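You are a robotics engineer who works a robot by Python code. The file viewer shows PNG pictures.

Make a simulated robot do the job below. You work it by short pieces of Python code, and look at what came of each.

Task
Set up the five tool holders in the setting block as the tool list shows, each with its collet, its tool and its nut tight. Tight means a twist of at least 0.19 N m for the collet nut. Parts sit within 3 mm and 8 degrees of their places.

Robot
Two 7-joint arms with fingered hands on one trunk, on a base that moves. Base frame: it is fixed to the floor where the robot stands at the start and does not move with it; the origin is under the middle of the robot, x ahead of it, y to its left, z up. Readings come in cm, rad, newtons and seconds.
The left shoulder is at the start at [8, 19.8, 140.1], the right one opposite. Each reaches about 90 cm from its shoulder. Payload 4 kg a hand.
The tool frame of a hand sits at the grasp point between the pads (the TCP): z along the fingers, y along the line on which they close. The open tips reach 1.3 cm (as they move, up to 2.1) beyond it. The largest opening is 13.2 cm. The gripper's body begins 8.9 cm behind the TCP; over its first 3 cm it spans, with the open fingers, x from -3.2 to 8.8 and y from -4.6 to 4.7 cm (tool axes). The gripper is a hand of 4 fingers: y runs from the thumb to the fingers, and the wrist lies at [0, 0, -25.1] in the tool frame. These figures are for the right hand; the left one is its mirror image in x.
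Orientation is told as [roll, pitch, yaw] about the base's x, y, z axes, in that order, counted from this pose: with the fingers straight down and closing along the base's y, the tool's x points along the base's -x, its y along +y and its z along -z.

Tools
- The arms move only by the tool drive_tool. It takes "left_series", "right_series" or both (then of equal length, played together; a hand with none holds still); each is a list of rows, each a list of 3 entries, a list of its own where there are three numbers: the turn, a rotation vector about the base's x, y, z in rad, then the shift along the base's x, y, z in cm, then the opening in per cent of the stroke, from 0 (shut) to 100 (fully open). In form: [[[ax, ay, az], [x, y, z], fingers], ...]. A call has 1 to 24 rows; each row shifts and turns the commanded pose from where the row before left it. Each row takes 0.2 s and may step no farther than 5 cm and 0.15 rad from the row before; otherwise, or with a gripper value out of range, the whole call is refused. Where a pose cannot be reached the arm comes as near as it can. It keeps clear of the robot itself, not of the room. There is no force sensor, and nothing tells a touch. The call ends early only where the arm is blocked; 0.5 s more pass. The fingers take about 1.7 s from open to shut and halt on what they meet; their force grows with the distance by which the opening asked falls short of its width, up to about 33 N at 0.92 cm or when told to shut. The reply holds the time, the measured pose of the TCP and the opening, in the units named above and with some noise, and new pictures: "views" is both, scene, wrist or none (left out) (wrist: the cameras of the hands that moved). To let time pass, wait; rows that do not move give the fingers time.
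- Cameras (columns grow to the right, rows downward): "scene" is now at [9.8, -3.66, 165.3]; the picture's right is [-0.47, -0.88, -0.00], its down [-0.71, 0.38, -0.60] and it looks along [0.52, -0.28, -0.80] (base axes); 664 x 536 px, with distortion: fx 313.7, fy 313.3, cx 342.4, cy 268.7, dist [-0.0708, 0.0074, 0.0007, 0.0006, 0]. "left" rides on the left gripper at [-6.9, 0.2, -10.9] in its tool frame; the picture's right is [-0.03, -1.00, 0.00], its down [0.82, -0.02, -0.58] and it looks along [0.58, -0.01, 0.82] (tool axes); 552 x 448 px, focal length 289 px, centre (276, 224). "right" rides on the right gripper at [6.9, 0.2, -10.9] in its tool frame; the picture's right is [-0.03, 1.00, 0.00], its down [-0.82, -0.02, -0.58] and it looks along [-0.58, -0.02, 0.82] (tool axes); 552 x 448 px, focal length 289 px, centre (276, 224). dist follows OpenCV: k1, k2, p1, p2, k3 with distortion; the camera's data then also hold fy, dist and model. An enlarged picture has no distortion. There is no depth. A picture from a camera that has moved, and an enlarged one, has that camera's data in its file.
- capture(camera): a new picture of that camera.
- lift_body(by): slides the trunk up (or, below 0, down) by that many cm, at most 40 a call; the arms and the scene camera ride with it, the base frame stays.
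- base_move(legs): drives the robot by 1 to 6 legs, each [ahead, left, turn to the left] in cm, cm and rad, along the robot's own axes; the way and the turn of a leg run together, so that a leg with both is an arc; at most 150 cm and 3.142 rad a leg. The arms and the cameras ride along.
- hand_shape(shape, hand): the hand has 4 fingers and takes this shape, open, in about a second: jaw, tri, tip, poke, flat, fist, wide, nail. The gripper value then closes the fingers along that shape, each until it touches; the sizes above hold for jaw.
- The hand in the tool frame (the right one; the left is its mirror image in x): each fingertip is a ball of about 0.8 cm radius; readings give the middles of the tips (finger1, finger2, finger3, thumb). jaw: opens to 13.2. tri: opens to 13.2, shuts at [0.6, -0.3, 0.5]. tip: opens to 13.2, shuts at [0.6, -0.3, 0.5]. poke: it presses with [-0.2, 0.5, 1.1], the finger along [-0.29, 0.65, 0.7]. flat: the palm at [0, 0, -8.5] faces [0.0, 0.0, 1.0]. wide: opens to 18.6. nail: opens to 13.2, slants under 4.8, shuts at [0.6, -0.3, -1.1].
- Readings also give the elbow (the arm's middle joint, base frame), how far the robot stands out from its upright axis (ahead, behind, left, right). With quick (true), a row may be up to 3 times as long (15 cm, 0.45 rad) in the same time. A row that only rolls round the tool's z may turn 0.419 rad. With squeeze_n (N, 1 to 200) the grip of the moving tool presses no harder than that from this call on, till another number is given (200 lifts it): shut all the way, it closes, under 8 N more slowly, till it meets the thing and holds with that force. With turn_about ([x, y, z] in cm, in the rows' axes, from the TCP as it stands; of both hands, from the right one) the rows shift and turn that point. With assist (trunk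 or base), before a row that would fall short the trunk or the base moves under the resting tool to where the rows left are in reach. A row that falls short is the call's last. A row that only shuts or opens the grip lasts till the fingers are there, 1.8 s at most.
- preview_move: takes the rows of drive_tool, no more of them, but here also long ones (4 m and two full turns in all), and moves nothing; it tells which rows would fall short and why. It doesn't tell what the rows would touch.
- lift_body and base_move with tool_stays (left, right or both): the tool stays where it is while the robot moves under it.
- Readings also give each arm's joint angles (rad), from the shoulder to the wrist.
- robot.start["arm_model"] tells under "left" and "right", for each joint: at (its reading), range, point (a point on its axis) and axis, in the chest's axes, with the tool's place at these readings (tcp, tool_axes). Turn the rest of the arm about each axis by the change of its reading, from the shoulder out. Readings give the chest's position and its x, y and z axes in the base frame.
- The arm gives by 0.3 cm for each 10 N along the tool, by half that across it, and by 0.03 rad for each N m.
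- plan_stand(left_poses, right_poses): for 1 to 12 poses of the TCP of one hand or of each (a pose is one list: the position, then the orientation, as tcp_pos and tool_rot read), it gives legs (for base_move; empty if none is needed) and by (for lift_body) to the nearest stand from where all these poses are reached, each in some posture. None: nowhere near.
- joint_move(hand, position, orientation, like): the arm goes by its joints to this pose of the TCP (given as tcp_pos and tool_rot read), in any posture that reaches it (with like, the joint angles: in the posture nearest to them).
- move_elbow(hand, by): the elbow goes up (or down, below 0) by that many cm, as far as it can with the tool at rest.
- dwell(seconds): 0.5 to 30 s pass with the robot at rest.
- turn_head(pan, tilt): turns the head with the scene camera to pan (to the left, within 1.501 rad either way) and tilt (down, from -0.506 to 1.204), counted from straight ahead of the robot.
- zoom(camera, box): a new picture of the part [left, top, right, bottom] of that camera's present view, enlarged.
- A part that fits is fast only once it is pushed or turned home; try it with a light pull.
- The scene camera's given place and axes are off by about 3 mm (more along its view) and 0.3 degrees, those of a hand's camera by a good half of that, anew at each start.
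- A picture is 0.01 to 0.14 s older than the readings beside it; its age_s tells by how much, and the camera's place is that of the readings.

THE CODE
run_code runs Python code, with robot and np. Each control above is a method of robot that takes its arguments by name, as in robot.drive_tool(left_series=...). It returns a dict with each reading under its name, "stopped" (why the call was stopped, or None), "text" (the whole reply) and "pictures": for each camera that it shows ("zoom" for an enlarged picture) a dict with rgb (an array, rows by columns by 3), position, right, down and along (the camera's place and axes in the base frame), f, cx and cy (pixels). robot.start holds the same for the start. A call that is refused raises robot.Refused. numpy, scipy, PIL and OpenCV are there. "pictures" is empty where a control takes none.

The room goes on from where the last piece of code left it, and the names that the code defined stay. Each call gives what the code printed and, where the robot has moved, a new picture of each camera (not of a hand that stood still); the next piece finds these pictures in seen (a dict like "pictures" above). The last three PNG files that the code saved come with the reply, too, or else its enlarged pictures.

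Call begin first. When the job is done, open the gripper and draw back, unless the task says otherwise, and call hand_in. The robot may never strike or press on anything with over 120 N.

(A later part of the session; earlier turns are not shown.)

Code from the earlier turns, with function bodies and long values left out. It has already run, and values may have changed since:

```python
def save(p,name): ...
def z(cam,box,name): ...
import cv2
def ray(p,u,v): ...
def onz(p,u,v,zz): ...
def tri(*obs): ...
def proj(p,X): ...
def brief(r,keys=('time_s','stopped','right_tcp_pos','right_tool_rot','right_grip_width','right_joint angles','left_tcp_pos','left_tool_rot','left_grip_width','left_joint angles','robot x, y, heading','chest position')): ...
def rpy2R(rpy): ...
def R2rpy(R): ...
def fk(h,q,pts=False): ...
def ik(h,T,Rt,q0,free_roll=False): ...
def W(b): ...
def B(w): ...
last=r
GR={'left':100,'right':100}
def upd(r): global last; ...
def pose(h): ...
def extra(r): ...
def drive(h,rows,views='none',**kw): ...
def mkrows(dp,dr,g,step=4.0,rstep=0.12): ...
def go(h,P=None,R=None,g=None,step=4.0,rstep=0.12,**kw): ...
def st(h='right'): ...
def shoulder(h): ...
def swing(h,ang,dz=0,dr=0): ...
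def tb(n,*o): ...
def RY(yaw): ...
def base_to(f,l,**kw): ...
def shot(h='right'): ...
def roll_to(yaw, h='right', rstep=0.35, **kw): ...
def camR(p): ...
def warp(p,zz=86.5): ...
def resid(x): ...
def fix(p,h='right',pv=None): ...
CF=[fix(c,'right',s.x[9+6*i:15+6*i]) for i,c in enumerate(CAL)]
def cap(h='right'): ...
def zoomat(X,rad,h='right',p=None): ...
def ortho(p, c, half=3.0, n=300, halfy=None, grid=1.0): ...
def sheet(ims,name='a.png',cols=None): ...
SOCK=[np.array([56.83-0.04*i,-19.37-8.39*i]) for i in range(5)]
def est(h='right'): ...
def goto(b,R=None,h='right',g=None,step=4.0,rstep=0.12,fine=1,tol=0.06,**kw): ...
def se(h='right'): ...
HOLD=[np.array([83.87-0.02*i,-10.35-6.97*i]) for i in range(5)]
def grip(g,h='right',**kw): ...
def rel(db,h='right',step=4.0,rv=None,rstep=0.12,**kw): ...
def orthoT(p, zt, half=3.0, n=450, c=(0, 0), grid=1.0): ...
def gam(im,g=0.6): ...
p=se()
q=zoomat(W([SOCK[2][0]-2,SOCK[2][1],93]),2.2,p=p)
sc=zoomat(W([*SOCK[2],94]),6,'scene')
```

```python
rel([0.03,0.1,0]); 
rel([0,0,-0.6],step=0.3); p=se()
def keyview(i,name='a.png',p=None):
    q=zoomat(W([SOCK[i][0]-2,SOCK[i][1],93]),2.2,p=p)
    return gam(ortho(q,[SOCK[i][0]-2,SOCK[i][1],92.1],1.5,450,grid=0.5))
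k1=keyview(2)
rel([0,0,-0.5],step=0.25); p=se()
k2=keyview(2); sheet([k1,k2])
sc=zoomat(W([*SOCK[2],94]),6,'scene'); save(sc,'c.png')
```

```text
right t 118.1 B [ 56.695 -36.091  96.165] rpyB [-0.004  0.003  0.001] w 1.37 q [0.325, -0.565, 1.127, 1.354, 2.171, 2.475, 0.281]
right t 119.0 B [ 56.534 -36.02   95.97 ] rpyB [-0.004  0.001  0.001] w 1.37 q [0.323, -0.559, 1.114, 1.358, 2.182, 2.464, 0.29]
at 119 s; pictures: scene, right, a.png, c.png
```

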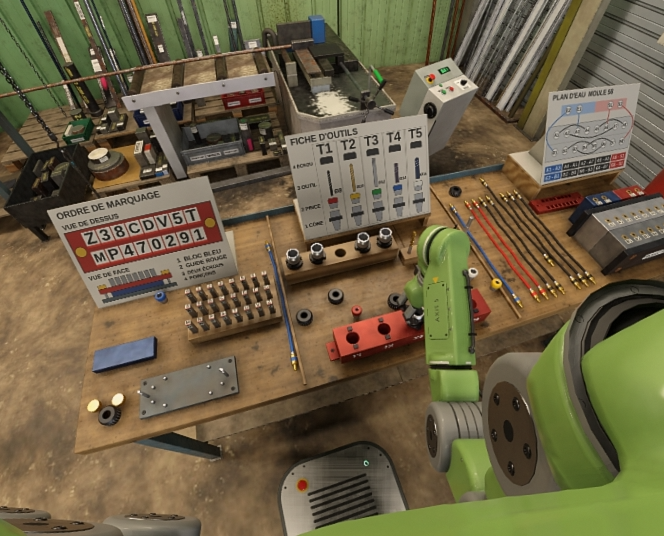

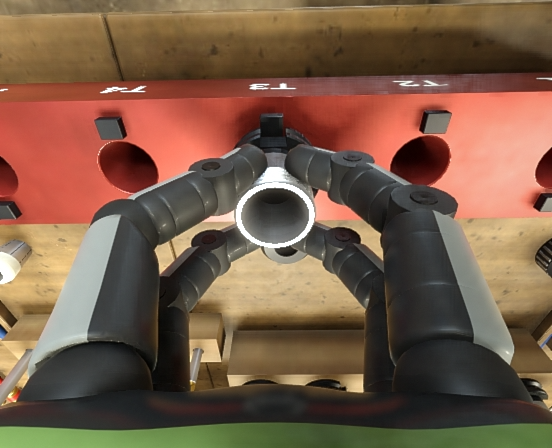

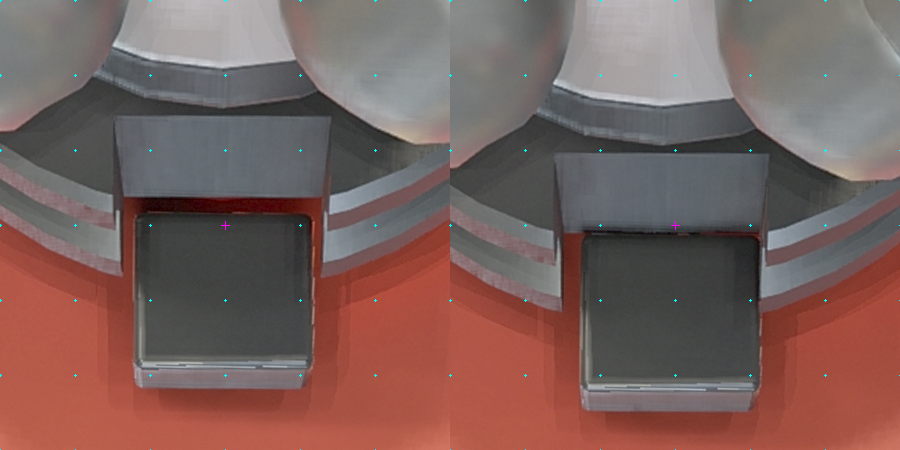

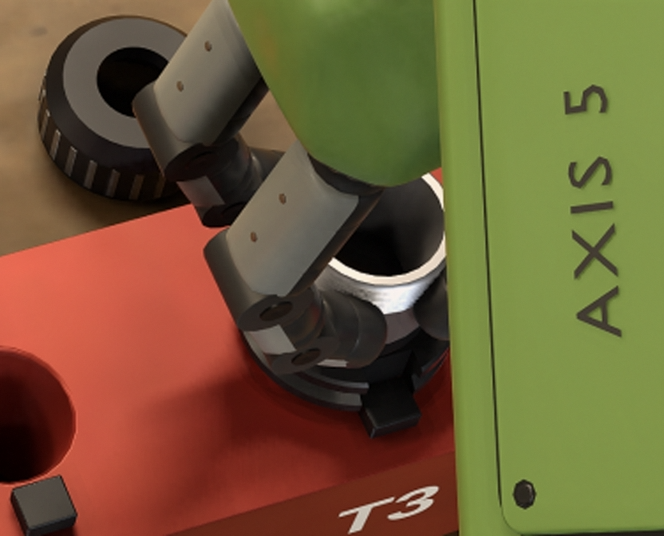

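```python
rel([0,0,-0.2],step=0.2); p=se(); k1=keyview(2)
grip(30); p=se(); k2=keyview(2)
rel([0,0,6.5],step=2); p=se()
q=zoomat(W([*SOCK[2],94]),4.5,p=p)
sheet([k1,k2,ortho(q,[*SOCK[2],96.85],3,450)])
sc=zoomat(W([*SOCK[2],94]),6,'scene'); save(sc,'c.png')
goto([70,-28,103],RY(0),fine=0)
goto([*HOLD[1],100.5],RY(0.62)); p=se()
q=zoomat(W([*HOLD[1],93.5]),4.5,p=p)
sheet([gam(orthoT(q,zt)) for zt in (p['T'][2]-96.35,p['T'][2]-92.4)],'b.png')
```

```text
right t 119.7 B [ 56.573 -36.107  95.582] rpyB [-0.004 -0.     0.001] w 1.37 q [0.325, -0.557, 1.101, 1.363, 2.192, 2.45, 0.297]
grip 4.03 [[1.83, 2.8, 0.48], [-1.84, 2.87, 0.54], [-1.81, -2.88, 0.53], [1.93, -2.83, 0.43]]
right t 121.3 B [ 56.586 -36.051  95.504] rpyB [-0.006  0.001  0.001] w 4.03 q [0.323, -0.553, 1.098, 1.36, 2.19, 2.45, 0.3]
right t 122.7 B [ 56.584 -36.015 102.09 ] rpyB [-0.006  0.001  0.001] w 4.03 q [0.323, -0.642, 1.361, 1.281, 2.016, 2.665, 0.129]
right t 127.0 B [ 83.886 -17.52  100.664] rpyB [-0.002 -0.009  0.62 ] w 4.04 q [-0.133, 0.712, 0.473, 0.531, 2.426, 2.107, 0.365]
at 127 s; pictures: scene, right, a.png, c.png, b.png
```

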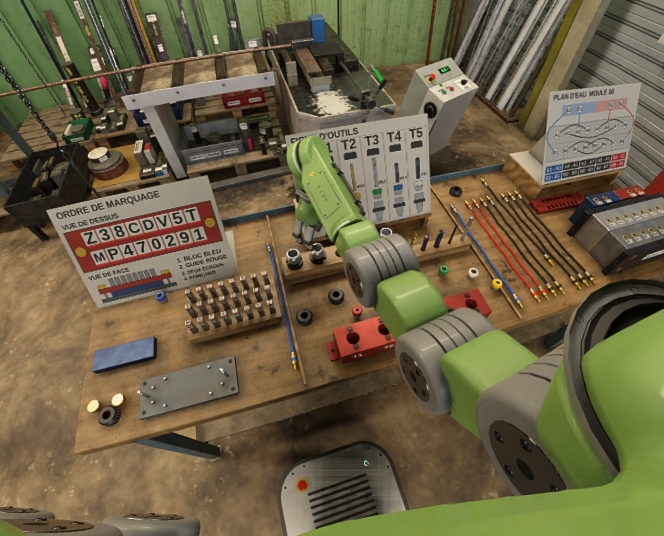

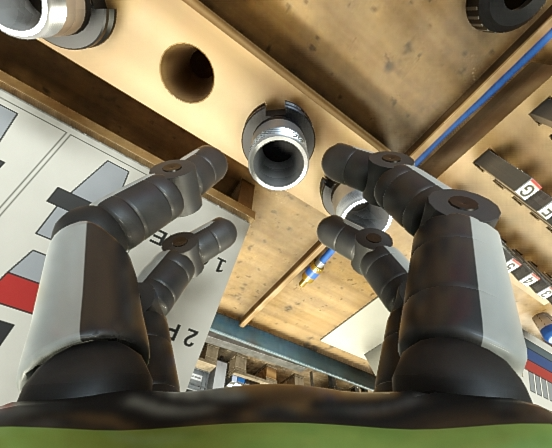

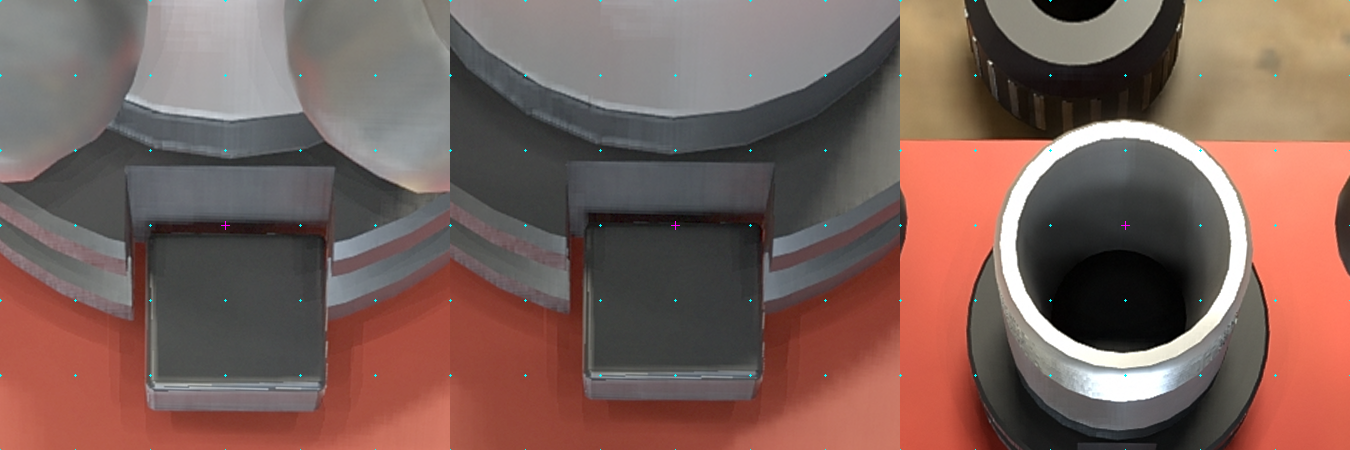

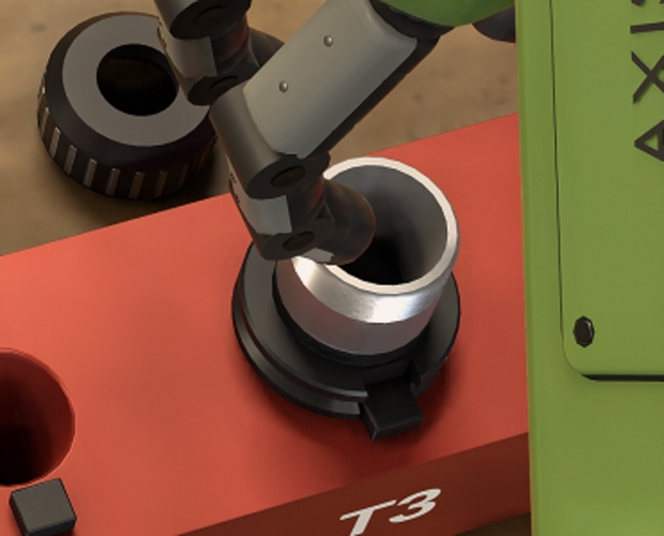

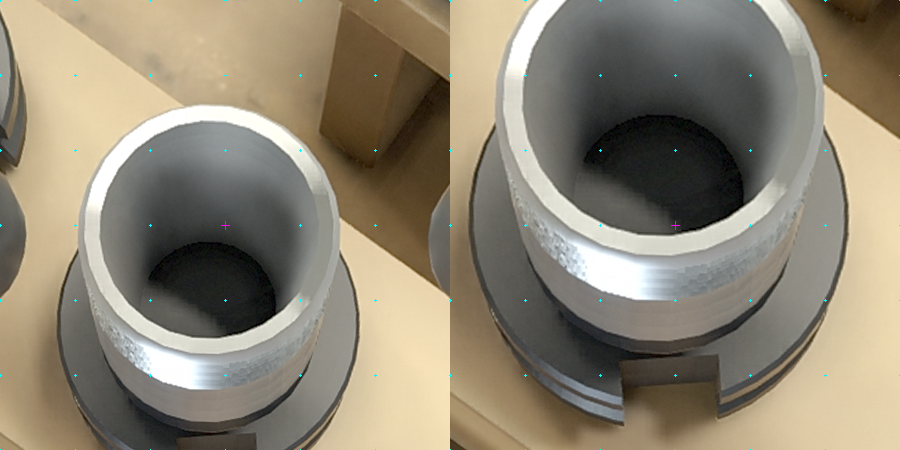

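```python
def holder_carry(xy,yaw,k,via=None):
    goto([*xy,99],RY(yaw),fine=0); goto([*xy,95.45],RY(yaw),step=1.5)
    grip(0,squeeze_n=25); rel([0,0,2],step=0.7); rel([0,0,5.5],step=1.5); p=se()
    if last['right_grip_width']<1.0: print('nothing held?'); return
    goto([68,SOCK[k][1],103],RY(0),fine=0,step=3)
    goto([SOCK[k][0]-0.1,SOCK[k][1],103],RY(0),step=3); p=se()
    q=zoomat(p['T']+[0,0,-2],4.5,p=p); a=gam(orthoT(q,-0.85))
    goto([SOCK[k][0]-0.1,SOCK[k][1],99],RY(0),step=1.5,fine=0)
    goto([SOCK[k][0]-0.1,SOCK[k][1],96.7],RY(0),step=0.7,fine=0); p=se()
    sheet([a,keyview(k)])
holder_carry([83.8,-17.36],0.69,1)
```

```text
grip 1.87 [[1.82, 1.8, 0.54], [-1.79, 1.52, 0.49], [-1.76, -1.6, 0.42], [1.94, -1.74, 0.49]]
right t 132.9 B [ 83.883 -17.521 103.07 ] rpyB [-0.002 -0.002  0.691] w 1.53 q [-0.136, 0.719, 0.527, 0.515, 2.374, 2.187, 0.25]
right t 137.6 B [ 56.821 -27.887 102.958] rpyB [-0.    -0.001  0.001] w 1.48 q [0.077, -0.724, 1.391, 1.33, 2.039, 2.649, 0.391]
right t 140.0 B [ 56.767 -27.826  96.588] rpyB [-0.     0.001  0.002] w 1.48 q [0.077, -0.604, 1.086, 1.433, 2.185, 2.466, 0.536]
at 140 s; pictures: scene, right, a.png
```

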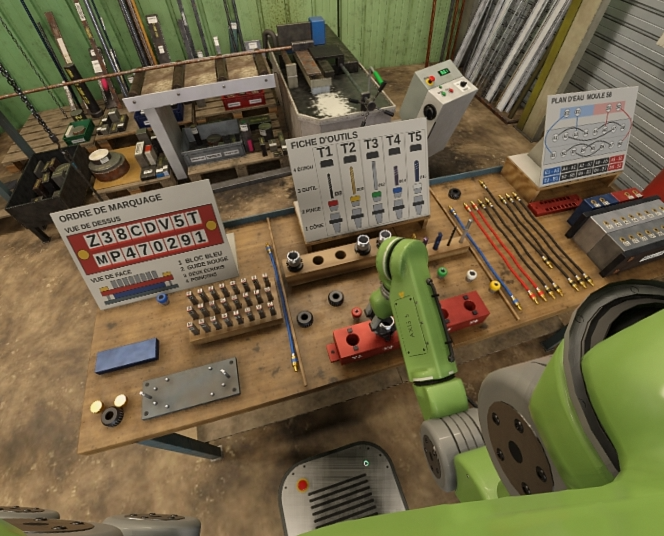

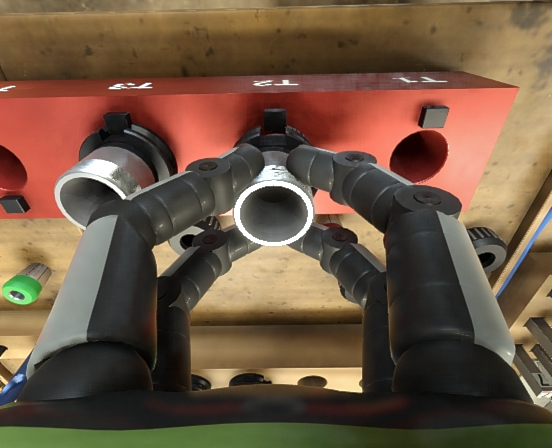

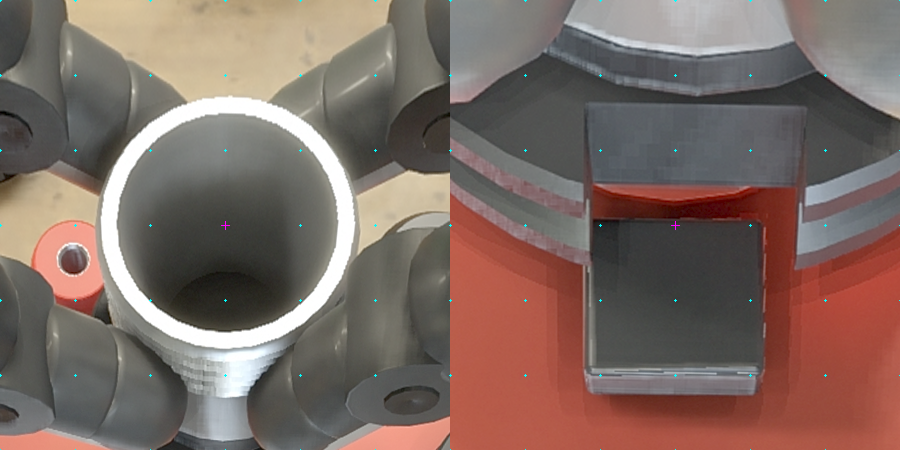

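```python
def holder_seat(k,dl,dyaw=0,dx=0):
    rel([dx,dl,0],rv=[0,0,dyaw]); t,_,_=est()
    rel([0,0,95.45-t[2]],step=0.3); p=se(); k1=keyview(k)
    grip(30); k2=keyview(k)
    rel([0,0,7],step=2); p=se()
    q=zoomat(W([*SOCK[k],94]),4.5,p=p)
    sheet([k1,k2,ortho(q,[*SOCK[k],96.35],3,450)])
def holder_look(i,yaw):
    goto([72,HOLD[i][1],103],RY(yaw/2),fine=0)
    goto([*HOLD[i],100.5],RY(yaw)); p=se()
    q=zoomat(W([*HOLD[i],93.5]),4.5,p=p)
    sheet([gam(orthoT(q,zt)) for zt in (p['T'][2]-96.35,p['T'][2]-92.4)],'b.png'); return p
holder_seat(1,0.12,0.008)
p=holder_look(0,1.36)
```

```text
right t 142.0 B [ 56.636 -27.669  95.7  ] rpyB [ 0.002 -0.004  0.009] w 1.49 q [0.072, -0.586, 1.04, 1.442, 2.217, 2.424, 0.565]
grip 3.94 [[1.82, 2.79, 0.55], [-1.76, 2.81, 0.45], [-1.8, -2.85, 0.55], [1.86, -2.82, 0.56]]
right t 144.7 B [ 56.71  -27.568 102.499] rpyB [-0.001 -0.002  0.011] w 3.91 q [0.07, -0.686, 1.312, 1.375, 2.028, 2.662, 0.377]
right t 149.8 B [ 83.742 -10.268 100.487] rpyB [ 0.    -0.001  1.36 ] w 3.9 q [-0.251, 0.836, 0.363, 0.421, 2.496, 1.974, -0.182]
at 150 s; pictures: scene, right, a.png, b.png
```

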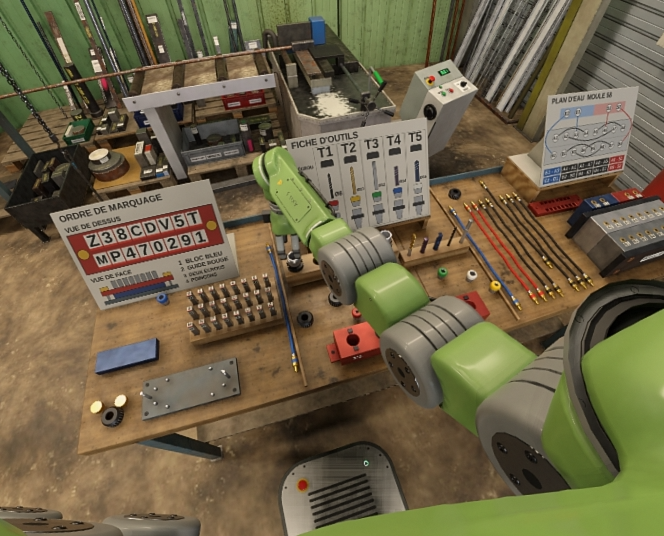

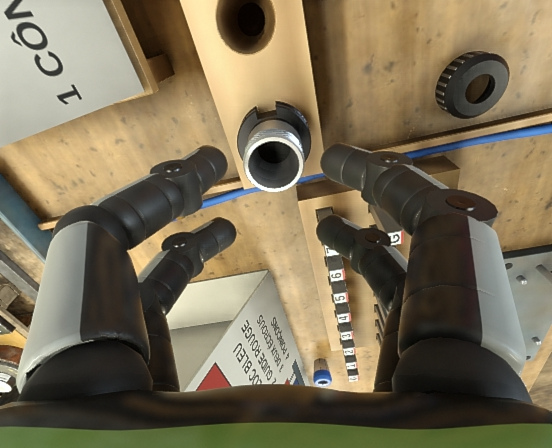

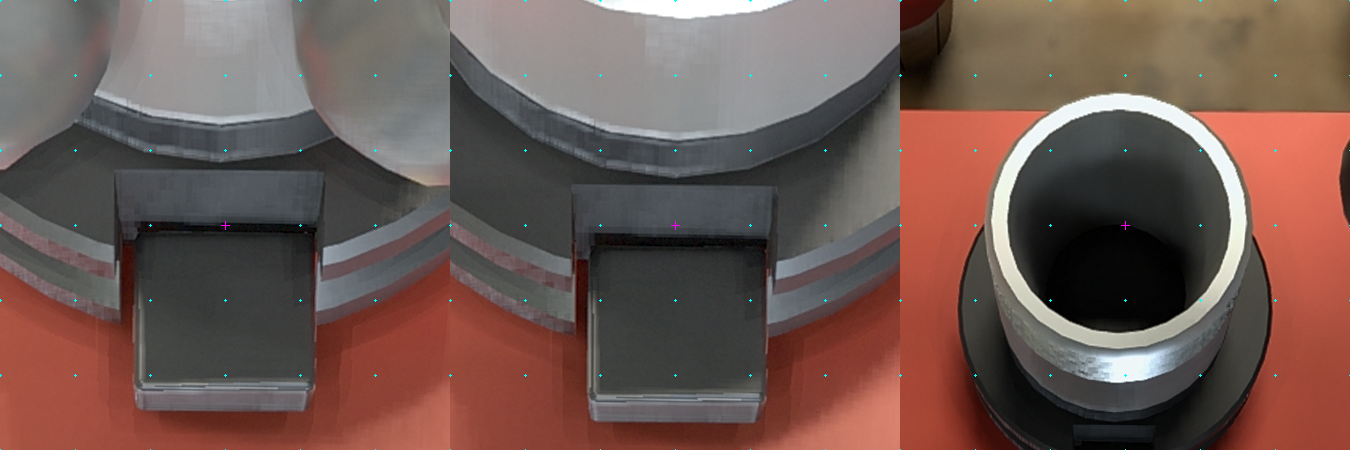

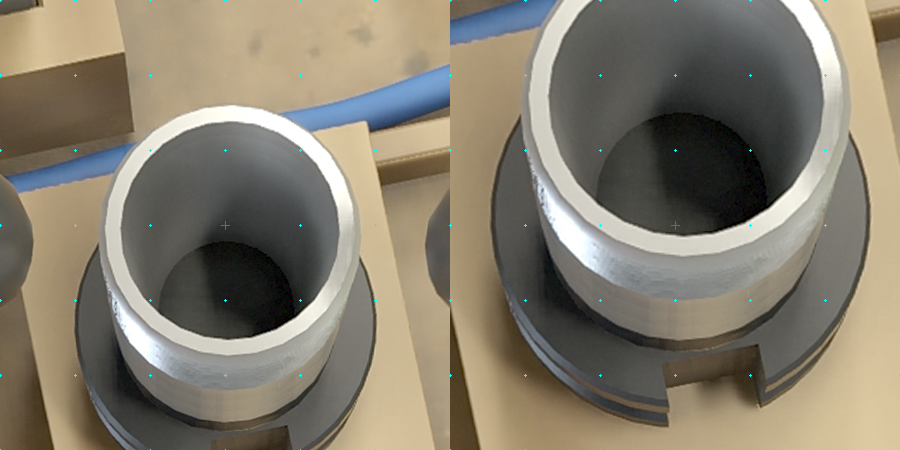

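```python
holder_carry([83.79,-10.35],1.577,0)
```

```text
grip 1.28 [[1.85, 1.34, 0.42], [-1.8, 1.36, 0.42], [-1.83, -1.31, 0.39], [2.05, -0.97, 0.4]]
right t 158.1 B [ 83.721 -10.271 103.131] rpyB [-0.     0.     1.571] w 1.27 q [-0.253, 0.806, 0.463, 0.41, 2.449, 2.058, -0.438]
right t 164.2 B [ 56.825 -19.484 102.898] rpyB [-0.002  0.009 -0.006] w 1.21 q [-0.187, -0.616, 1.265, 1.388, 1.906, 2.798, 0.527]
right t 166.6 B [ 56.729 -19.454  96.591] rpyB [ 0.003 -0.001  0.005] w 1.21 q [-0.185, -0.476, 0.883, 1.555, 2.112, 2.564, 0.723]
at 167 s; pictures: scene, right, a.png
```

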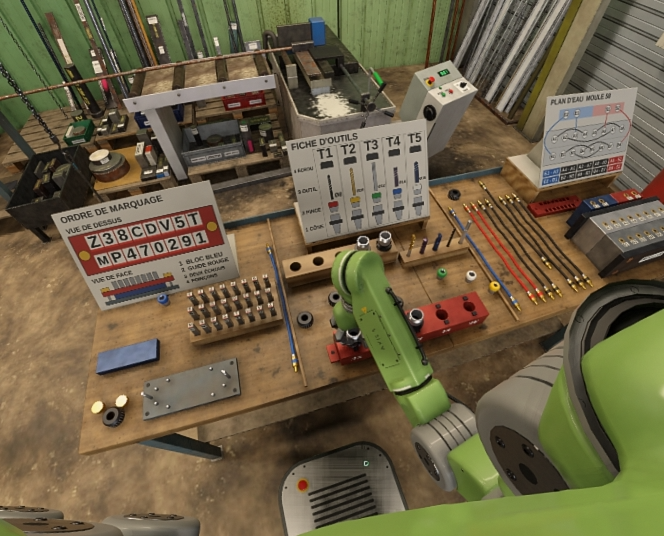

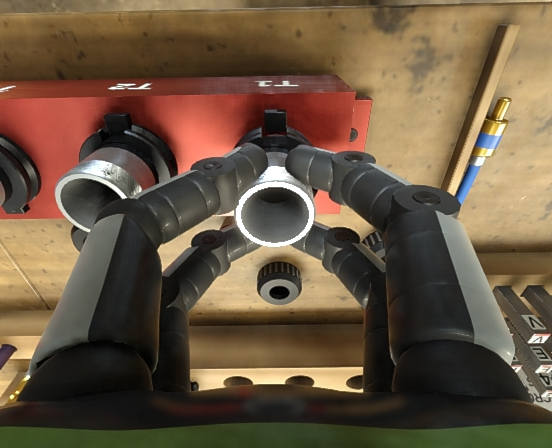

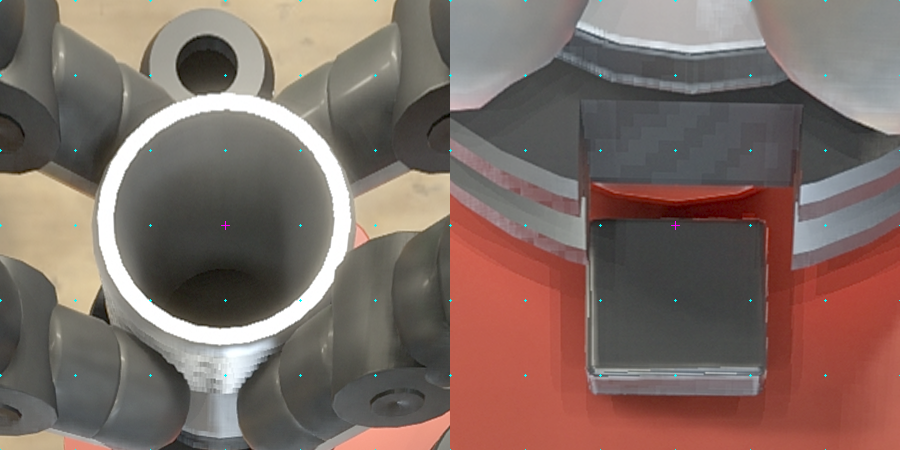

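```python
holder_seat(0,0.09,0.015)
goto([66,-19.4,103],RY(0),fine=0)
p=holder_look(3,-0.85)
```

```text
right t 168.6 B [ 56.73  -19.401  95.609] rpyB [ 0.004 -0.006  0.017] w 1.21 q [-0.187, -0.459, 0.833, 1.567, 2.152, 2.513, 0.749]
grip 4.21 [[1.77, 2.81, 0.45], [-1.74, 2.75, 0.47], [-1.72, -2.92, 0.5], [1.71, -2.85, 0.5]]
right t 171.4 B [ 56.747 -19.393 102.581] rpyB [0.002 0.    0.017] w 4.15 q [-0.187, -0.592, 1.206, 1.442, 1.88, 2.829, 0.478]
right t 175.7 B [ 83.81  -31.25  100.479] rpyB [ 0.001  0.003 -0.853] w 4.14 q [0.103, 0.803, 0.161, 0.801, 2.37, 2.201, 1.546]
at 176 s; pictures: scene, right, a.png, b.png
```

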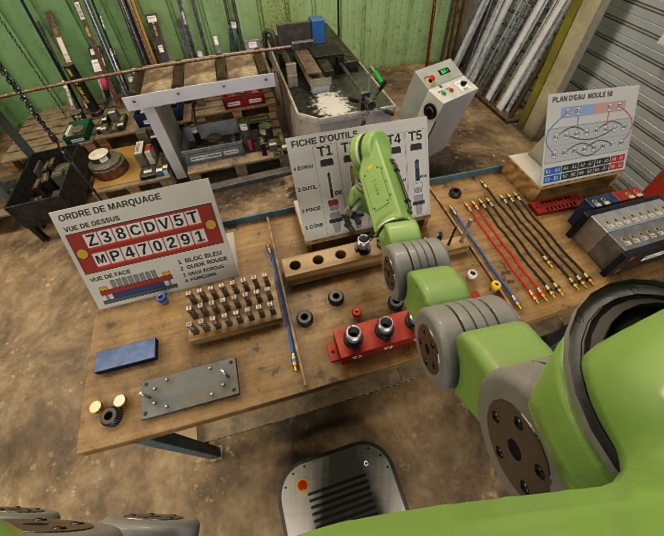

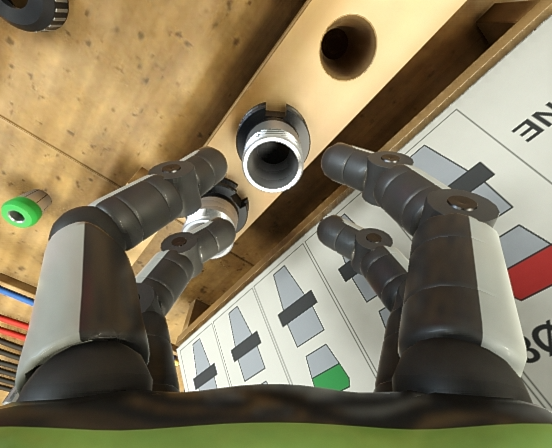

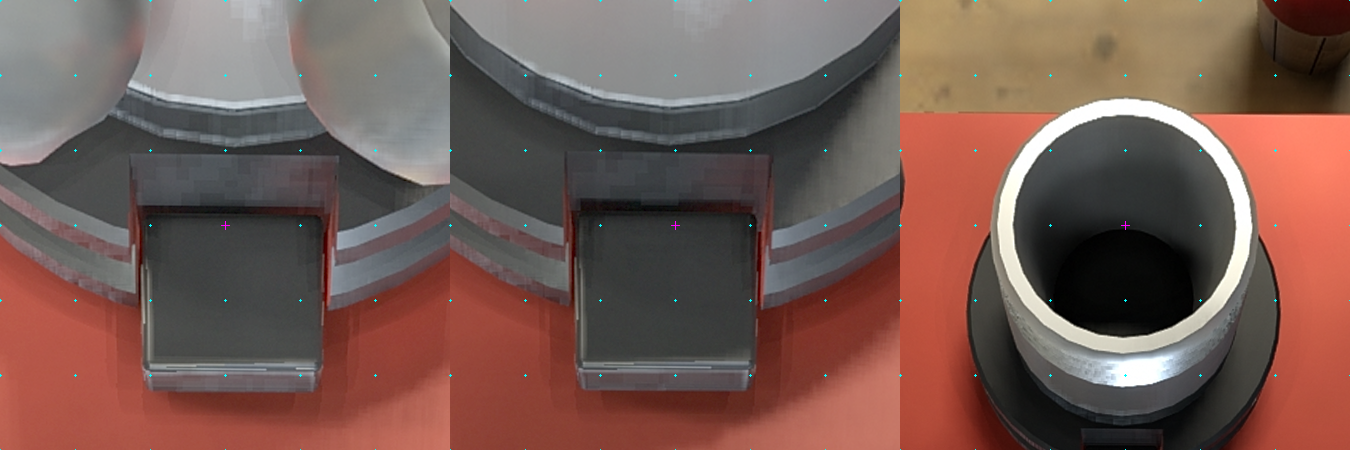

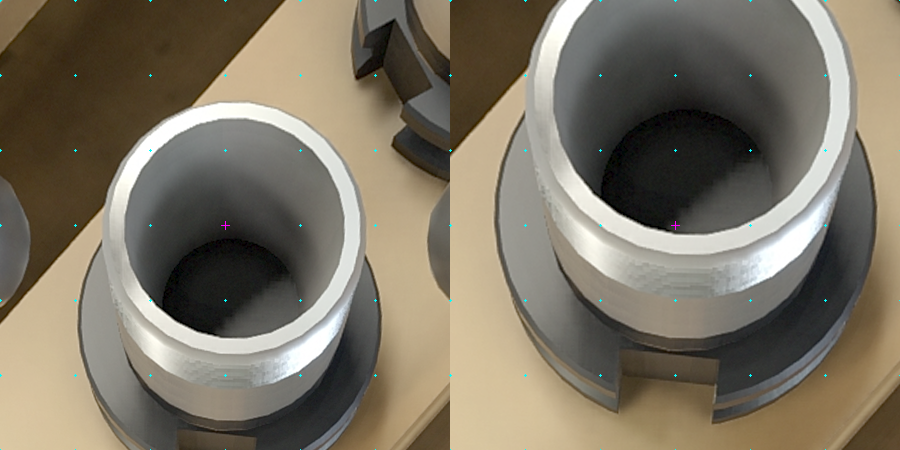

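```python
holder_carry([83.72,-31.3],-0.955,3)
```

```text
grip 1.63 [[1.72, 1.45, 0.46], [-1.83, 1.39, 0.38], [-1.76, -1.44, 0.43], [1.88, -1.41, 0.38]]
right t 181.5 B [ 83.548 -31.367 102.971] rpyB [ 0.002 -0.001 -0.958] w 1.49 q [0.103, 0.768, 0.232, 0.845, 2.283, 2.328, 1.567]
right t 186.4 B [ 56.424 -44.6   103.025] rpyB [ 0.003 -0.001 -0.004] w 1.46 q [0.555, -0.449, 1.255, 1.21, 1.995, 2.704, -0.127]
right t 188.8 B [ 56.621 -44.671  96.755] rpyB [ 0.003 -0.001  0.005] w 1.45 q [0.552, -0.346, 0.944, 1.335, 2.149, 2.515, 0.021]
at 189 s; pictures: scene, right, a.png
```

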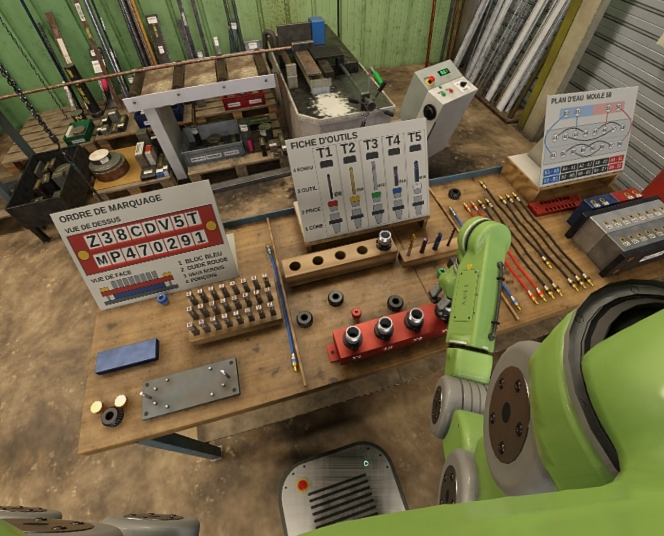

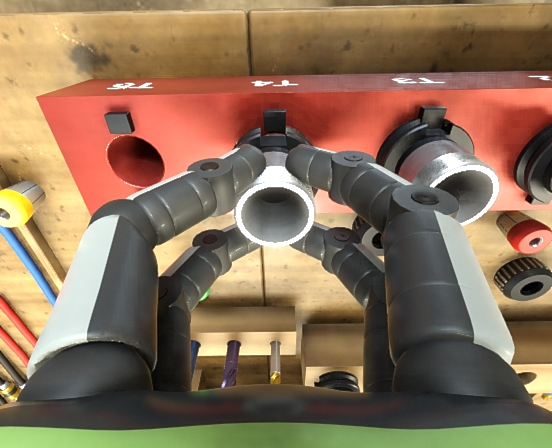

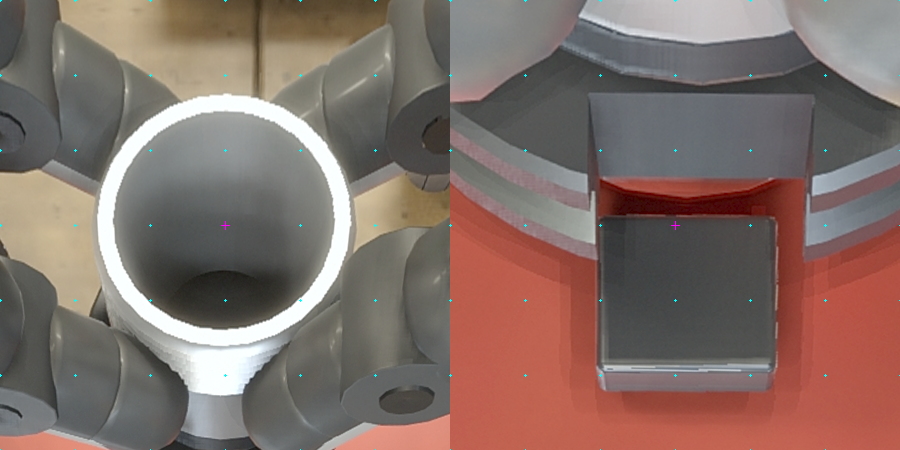

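```python
holder_seat(3,0.09,0.003)
goto([66,-42,103],RY(0),fine=0)
p=holder_look(4,1.25)
```

```text
right t 191.0 B [ 56.653 -44.516  95.491] rpyB [ 0.002 -0.002  0.005] w 1.45 q [0.548, -0.33, 0.892, 1.351, 2.19, 2.464, 0.065]
grip 3.98 [[1.77, 2.78, 0.61], [-1.8, 2.74, 0.51], [-1.78, -2.74, 0.49], [1.9, -2.83, 0.51]]
right t 194.3 B [ 56.602 -44.631 102.364] rpyB [0.    0.001 0.003] w 3.94 q [0.552, -0.401, 1.159, 1.26, 1.981, 2.716, -0.145]
right t 199.3 B [ 83.819 -38.279 100.44 ] rpyB [ 0.002 -0.002  1.247] w 3.94 q [0.218, 0.806, 0.33, 0.517, 2.468, 2.03, -0.569]
at 199 s; pictures: scene, right, a.png, b.png
```

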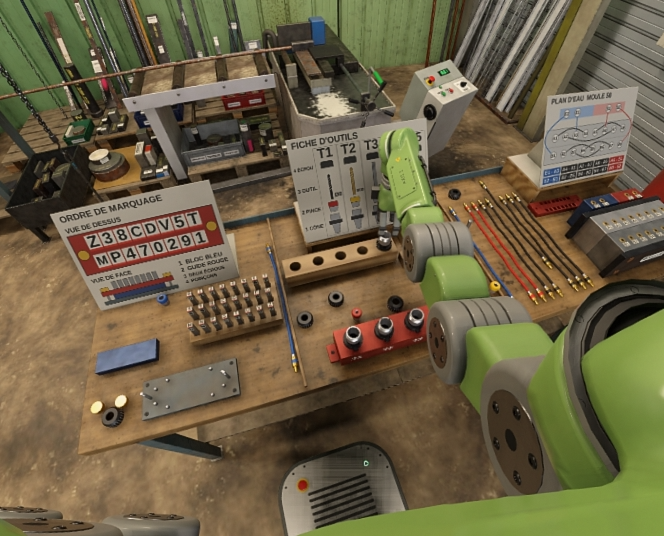

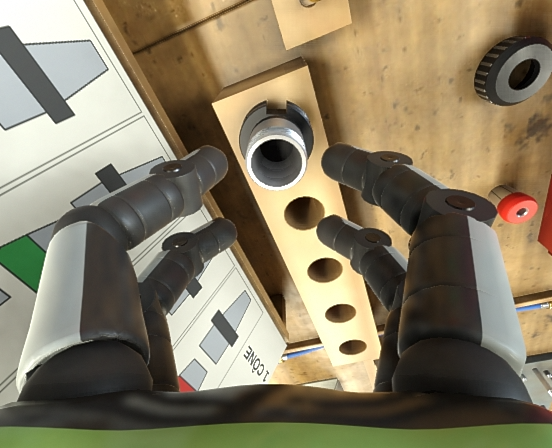

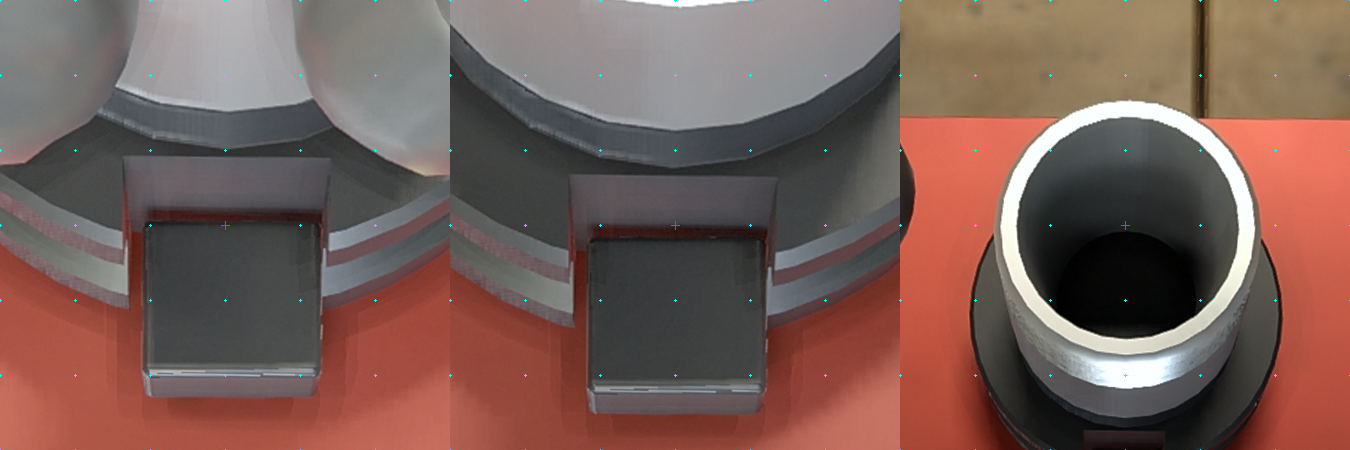

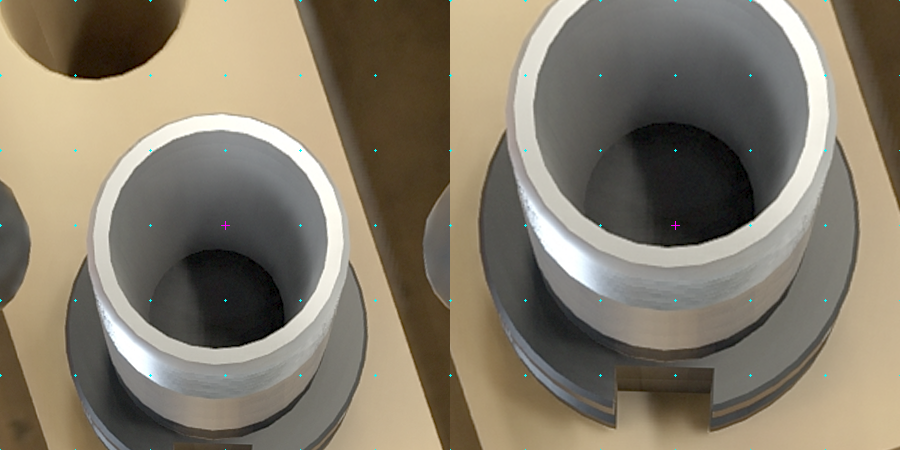

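```python
def holder_carry(xy,yaw,k,via=None):
    goto([*xy,99],RY(yaw),fine=0); goto([*xy,95.45],RY(yaw),step=1.5)
    grip(0,squeeze_n=25); rel([0,0,2],step=0.7); rel([0,0,5.5],step=1.5); p=se()
    if last['right_grip_width']<1.0: print('nothing held?'); return
    if via: goto(via,RY(yaw),fine=0,step=3)
    goto([66,SOCK[k][1],103],RY(0),fine=0,step=3)
    goto([SOCK[k][0]-0.1,SOCK[k][1]+.05,103],RY(0),step=3); p=se()
    q=zoomat(p['T']+[0,0,-2],4.5,p=p); a=gam(orthoT(q,-0.85))
    goto([SOCK[k][0]-0.1,SOCK[k][1]+.05,99],RY(0),step=1.5,fine=0)
    goto([SOCK[k][0]-0.1,SOCK[k][1]+.05,96.7],RY(0),step=0.7,fine=0); p=se()
    sheet([a,keyview(k)])
holder_carry([83.7,-38.35],1.217,4,via=[69,-38,103])
```

```text
grip 1.3 [[1.82, 1.24, 0.43], [-1.78, 1.21, 0.43], [-1.89, -1.36, 0.43], [2.02, -1.06, 0.49]]
right t 207.6 B [ 83.668 -38.372 102.976] rpyB [-0.001  0.001  1.222] w 1.3 q [0.218, 0.782, 0.41, 0.543, 2.396, 2.15, -0.614]
right t 214.5 B [ 56.486 -52.944 103.062] rpyB [ 0.005 -0.002 -0.002] w 1.28 q [0.728, -0.175, 1.068, 1.133, 1.96, 2.745, -0.339]
right t 216.9 B [ 56.502 -52.966  96.746] rpyB [-0.002  0.003  0.008] w 1.27 q [0.723, -0.093, 0.759, 1.279, 2.128, 2.536, -0.169]
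at 217 s; pictures: scene, right, a.png
```

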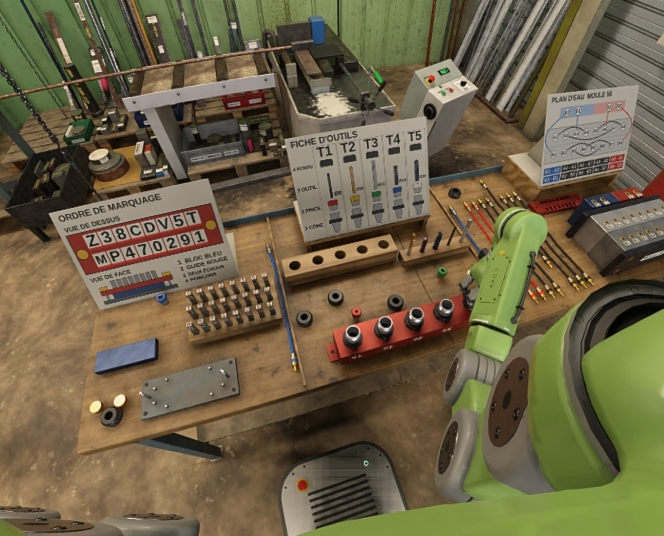

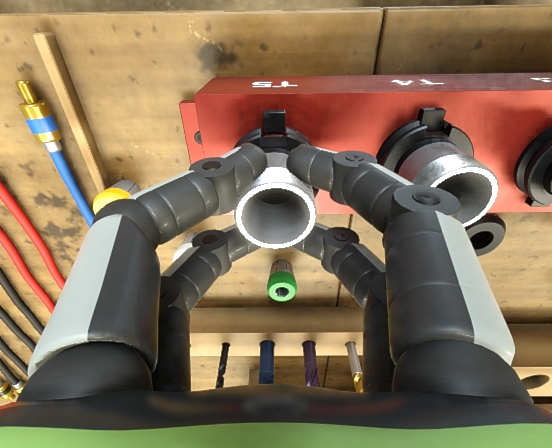

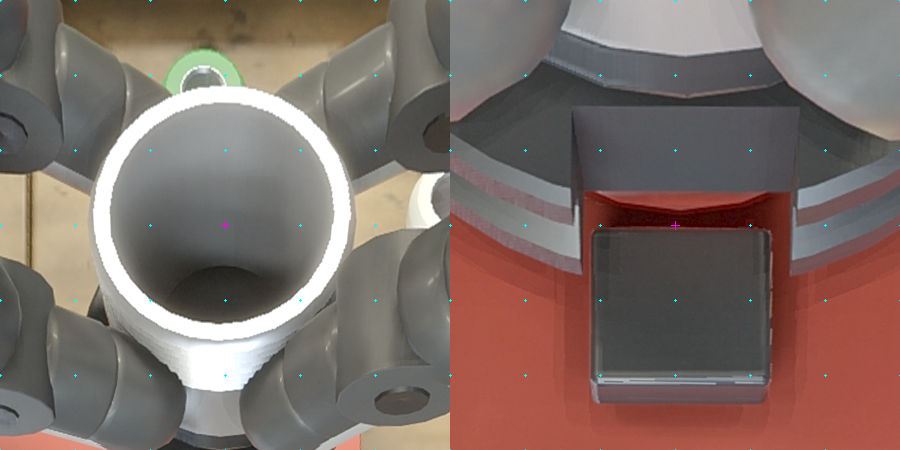

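```python
holder_seat(4,0.02,0.0)
grip(100)
goto([62,-57,103],RY(0),fine=0); v1=se()
goto([67,-58,102],RY(0),fine=0); v2=se()
COL={'green':[71.0,-52.9],'white':[66.8,-60.8],'yellow':[62,-66]}
sheet([ortho(v,[*COL[c],89.5],3,300) for v in (v1,v2,CF[13]) for c in COL],'b.png',3)
q=zoomat(W([*COL['white'],88]),3,p=v2); save(q,'c.png')
```

```text
right t 218.9 B [ 56.528 -52.872  95.424] rpyB [ 0.    -0.002  0.009] w 1.25 q [0.723, -0.082, 0.71, 1.295, 2.171, 2.484, -0.131]
grip 4.15 [[1.73, 2.78, 0.58], [-1.8, 2.83, 0.6], [-1.93, -2.85, 0.48], [1.8, -2.79, 0.5]]
right t 222.0 B [ 56.447 -52.852 102.462] rpyB [-0.004  0.002  0.008] w 4.13 q [0.721, -0.159, 1.002, 1.178, 1.97, 2.721, -0.325]
grip 13.06 [[1.8, 7.44, 0.55], [-1.83, 7.36, 0.49], [-1.81, -7.47, 0.5], [1.82, -7.36, 0.56]]
right t 224.5 B [ 61.965 -56.881 102.865] rpyB [ 0.005  0.001 -0.002] w 13.06 q [0.712, 0.182, 0.775, 1.021, 2.068, 2.618, -0.215]
right t 225.4 B [ 67.143 -58.176 102.158] rpyB [-0.002  0.001 -0.003] w 13.2 q [0.665, 0.428, 0.562, 0.934, 2.169, 2.484, -0.061]
at 225 s; pictures: scene, right, a.png, b.png, c.png
```

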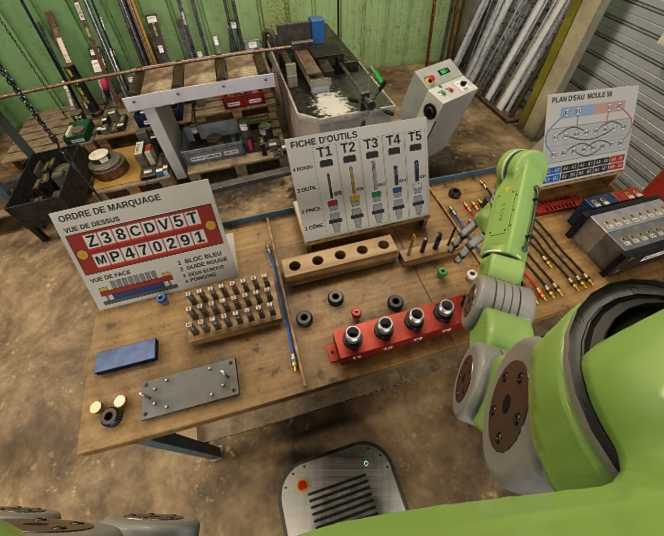

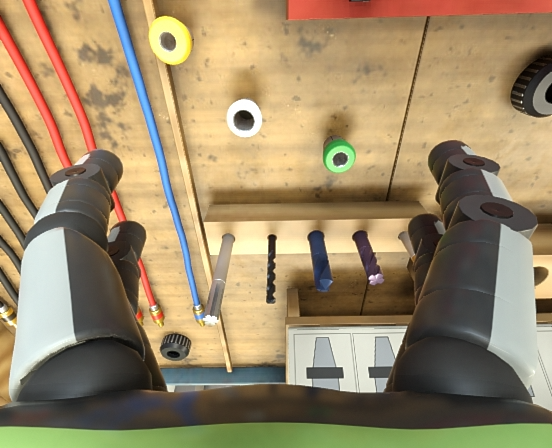

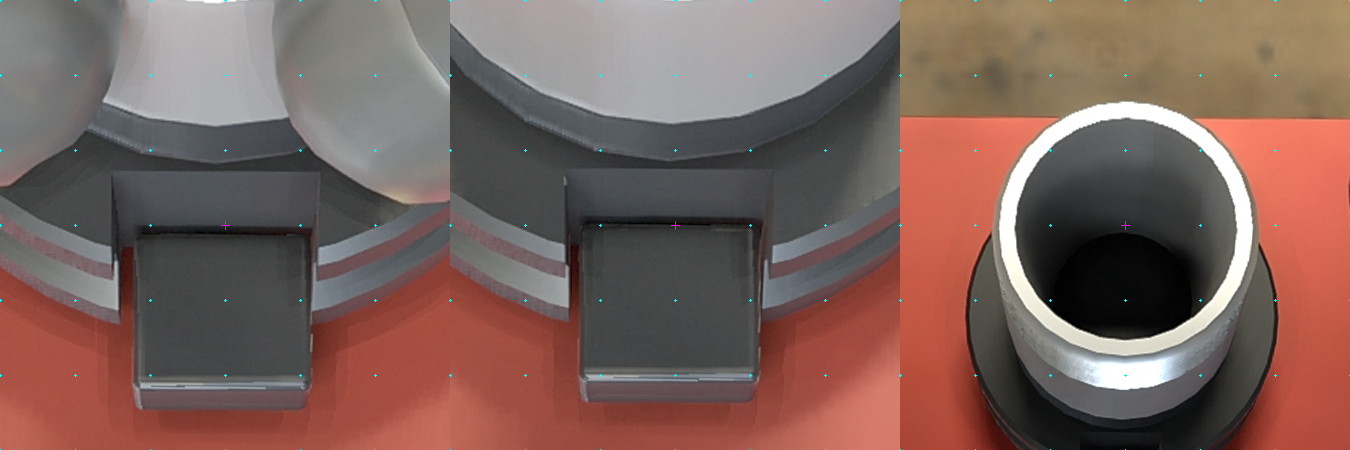

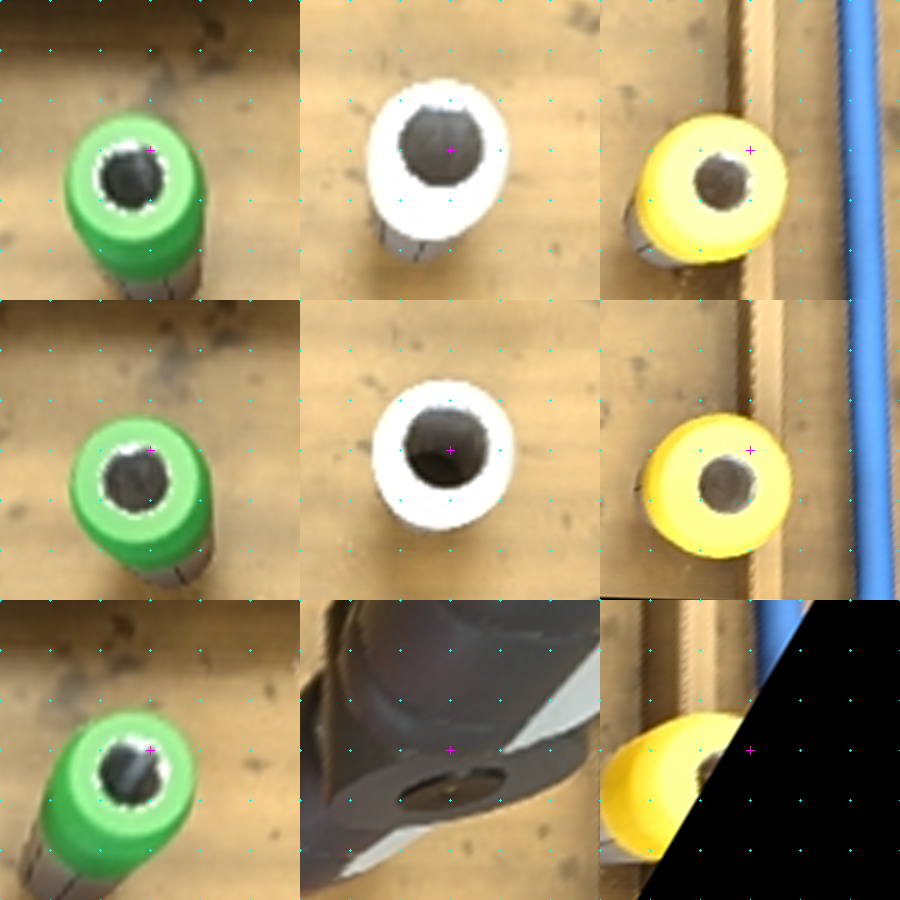

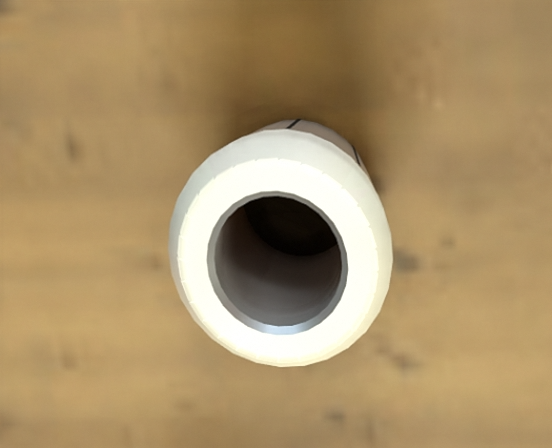

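```python
COL={'green':[70.4,-52.55],'white':[66.82,-60.68],'yellow':[61.32,-65.48]}
goto([*COL['white'],93],RY(0),g=27,step=3); p=se()
q=zoomat(W([*COL['white'],89]),3,p=p); a=orthoT(q,p['T'][2]-89.65)
goto([*COL['white'],89.45],RY(0),step=1.2); p=se()
grip(0,squeeze_n=6); r=upd(robot.dwell(seconds=0.7)); print(r['right_grip_width'],r['right_fingertips'])
rel([0,0,2.4],step=0.8); p=se(); print(last['right_fingertips'])
q=zoomat(p['T'],3,p=p); sheet([a,orthoT(q,-0.2)])
```

```text
right t 227.8 B [ 66.791 -60.58   93.047] rpyB [-0.001 -0.003  0.007] w 3.52 q [0.707, 0.55, 0.258, 0.871, 2.449, 2.061, 0.164]
right t 229.3 B [ 66.872 -60.729  89.595] rpyB [ 0.001 -0.001 -0.002] w 3.66 q [0.707, 0.602, 0.164, 0.805, 2.531, 1.908, 0.255]
grip 0.0 [[1.79, 1.08, 0.5], [-1.88, 0.98, 0.57], [-1.74, -1.19, 0.59], [1.89, -0.74, 0.66]]
0.0 [[1.75, 0.84, 0.46], [-1.85, 0.68, 0.44], [-1.84, -0.74, 0.55], [1.89, -0.56, 0.39]]
right t 232.9 B [ 66.651 -60.768  91.979] rpyB [ 0.001 -0.002 -0.002] w 0.0 q [0.707, 0.565, 0.229, 0.852, 2.473, 2.018, 0.197]
[[1.75, 0.84, 0.46], [-1.85, 0.68, 0.44], [-1.84, -0.74, 0.55], [1.89, -0.56, 0.39]]
at 233 s; pictures: scene, right, a.png
```

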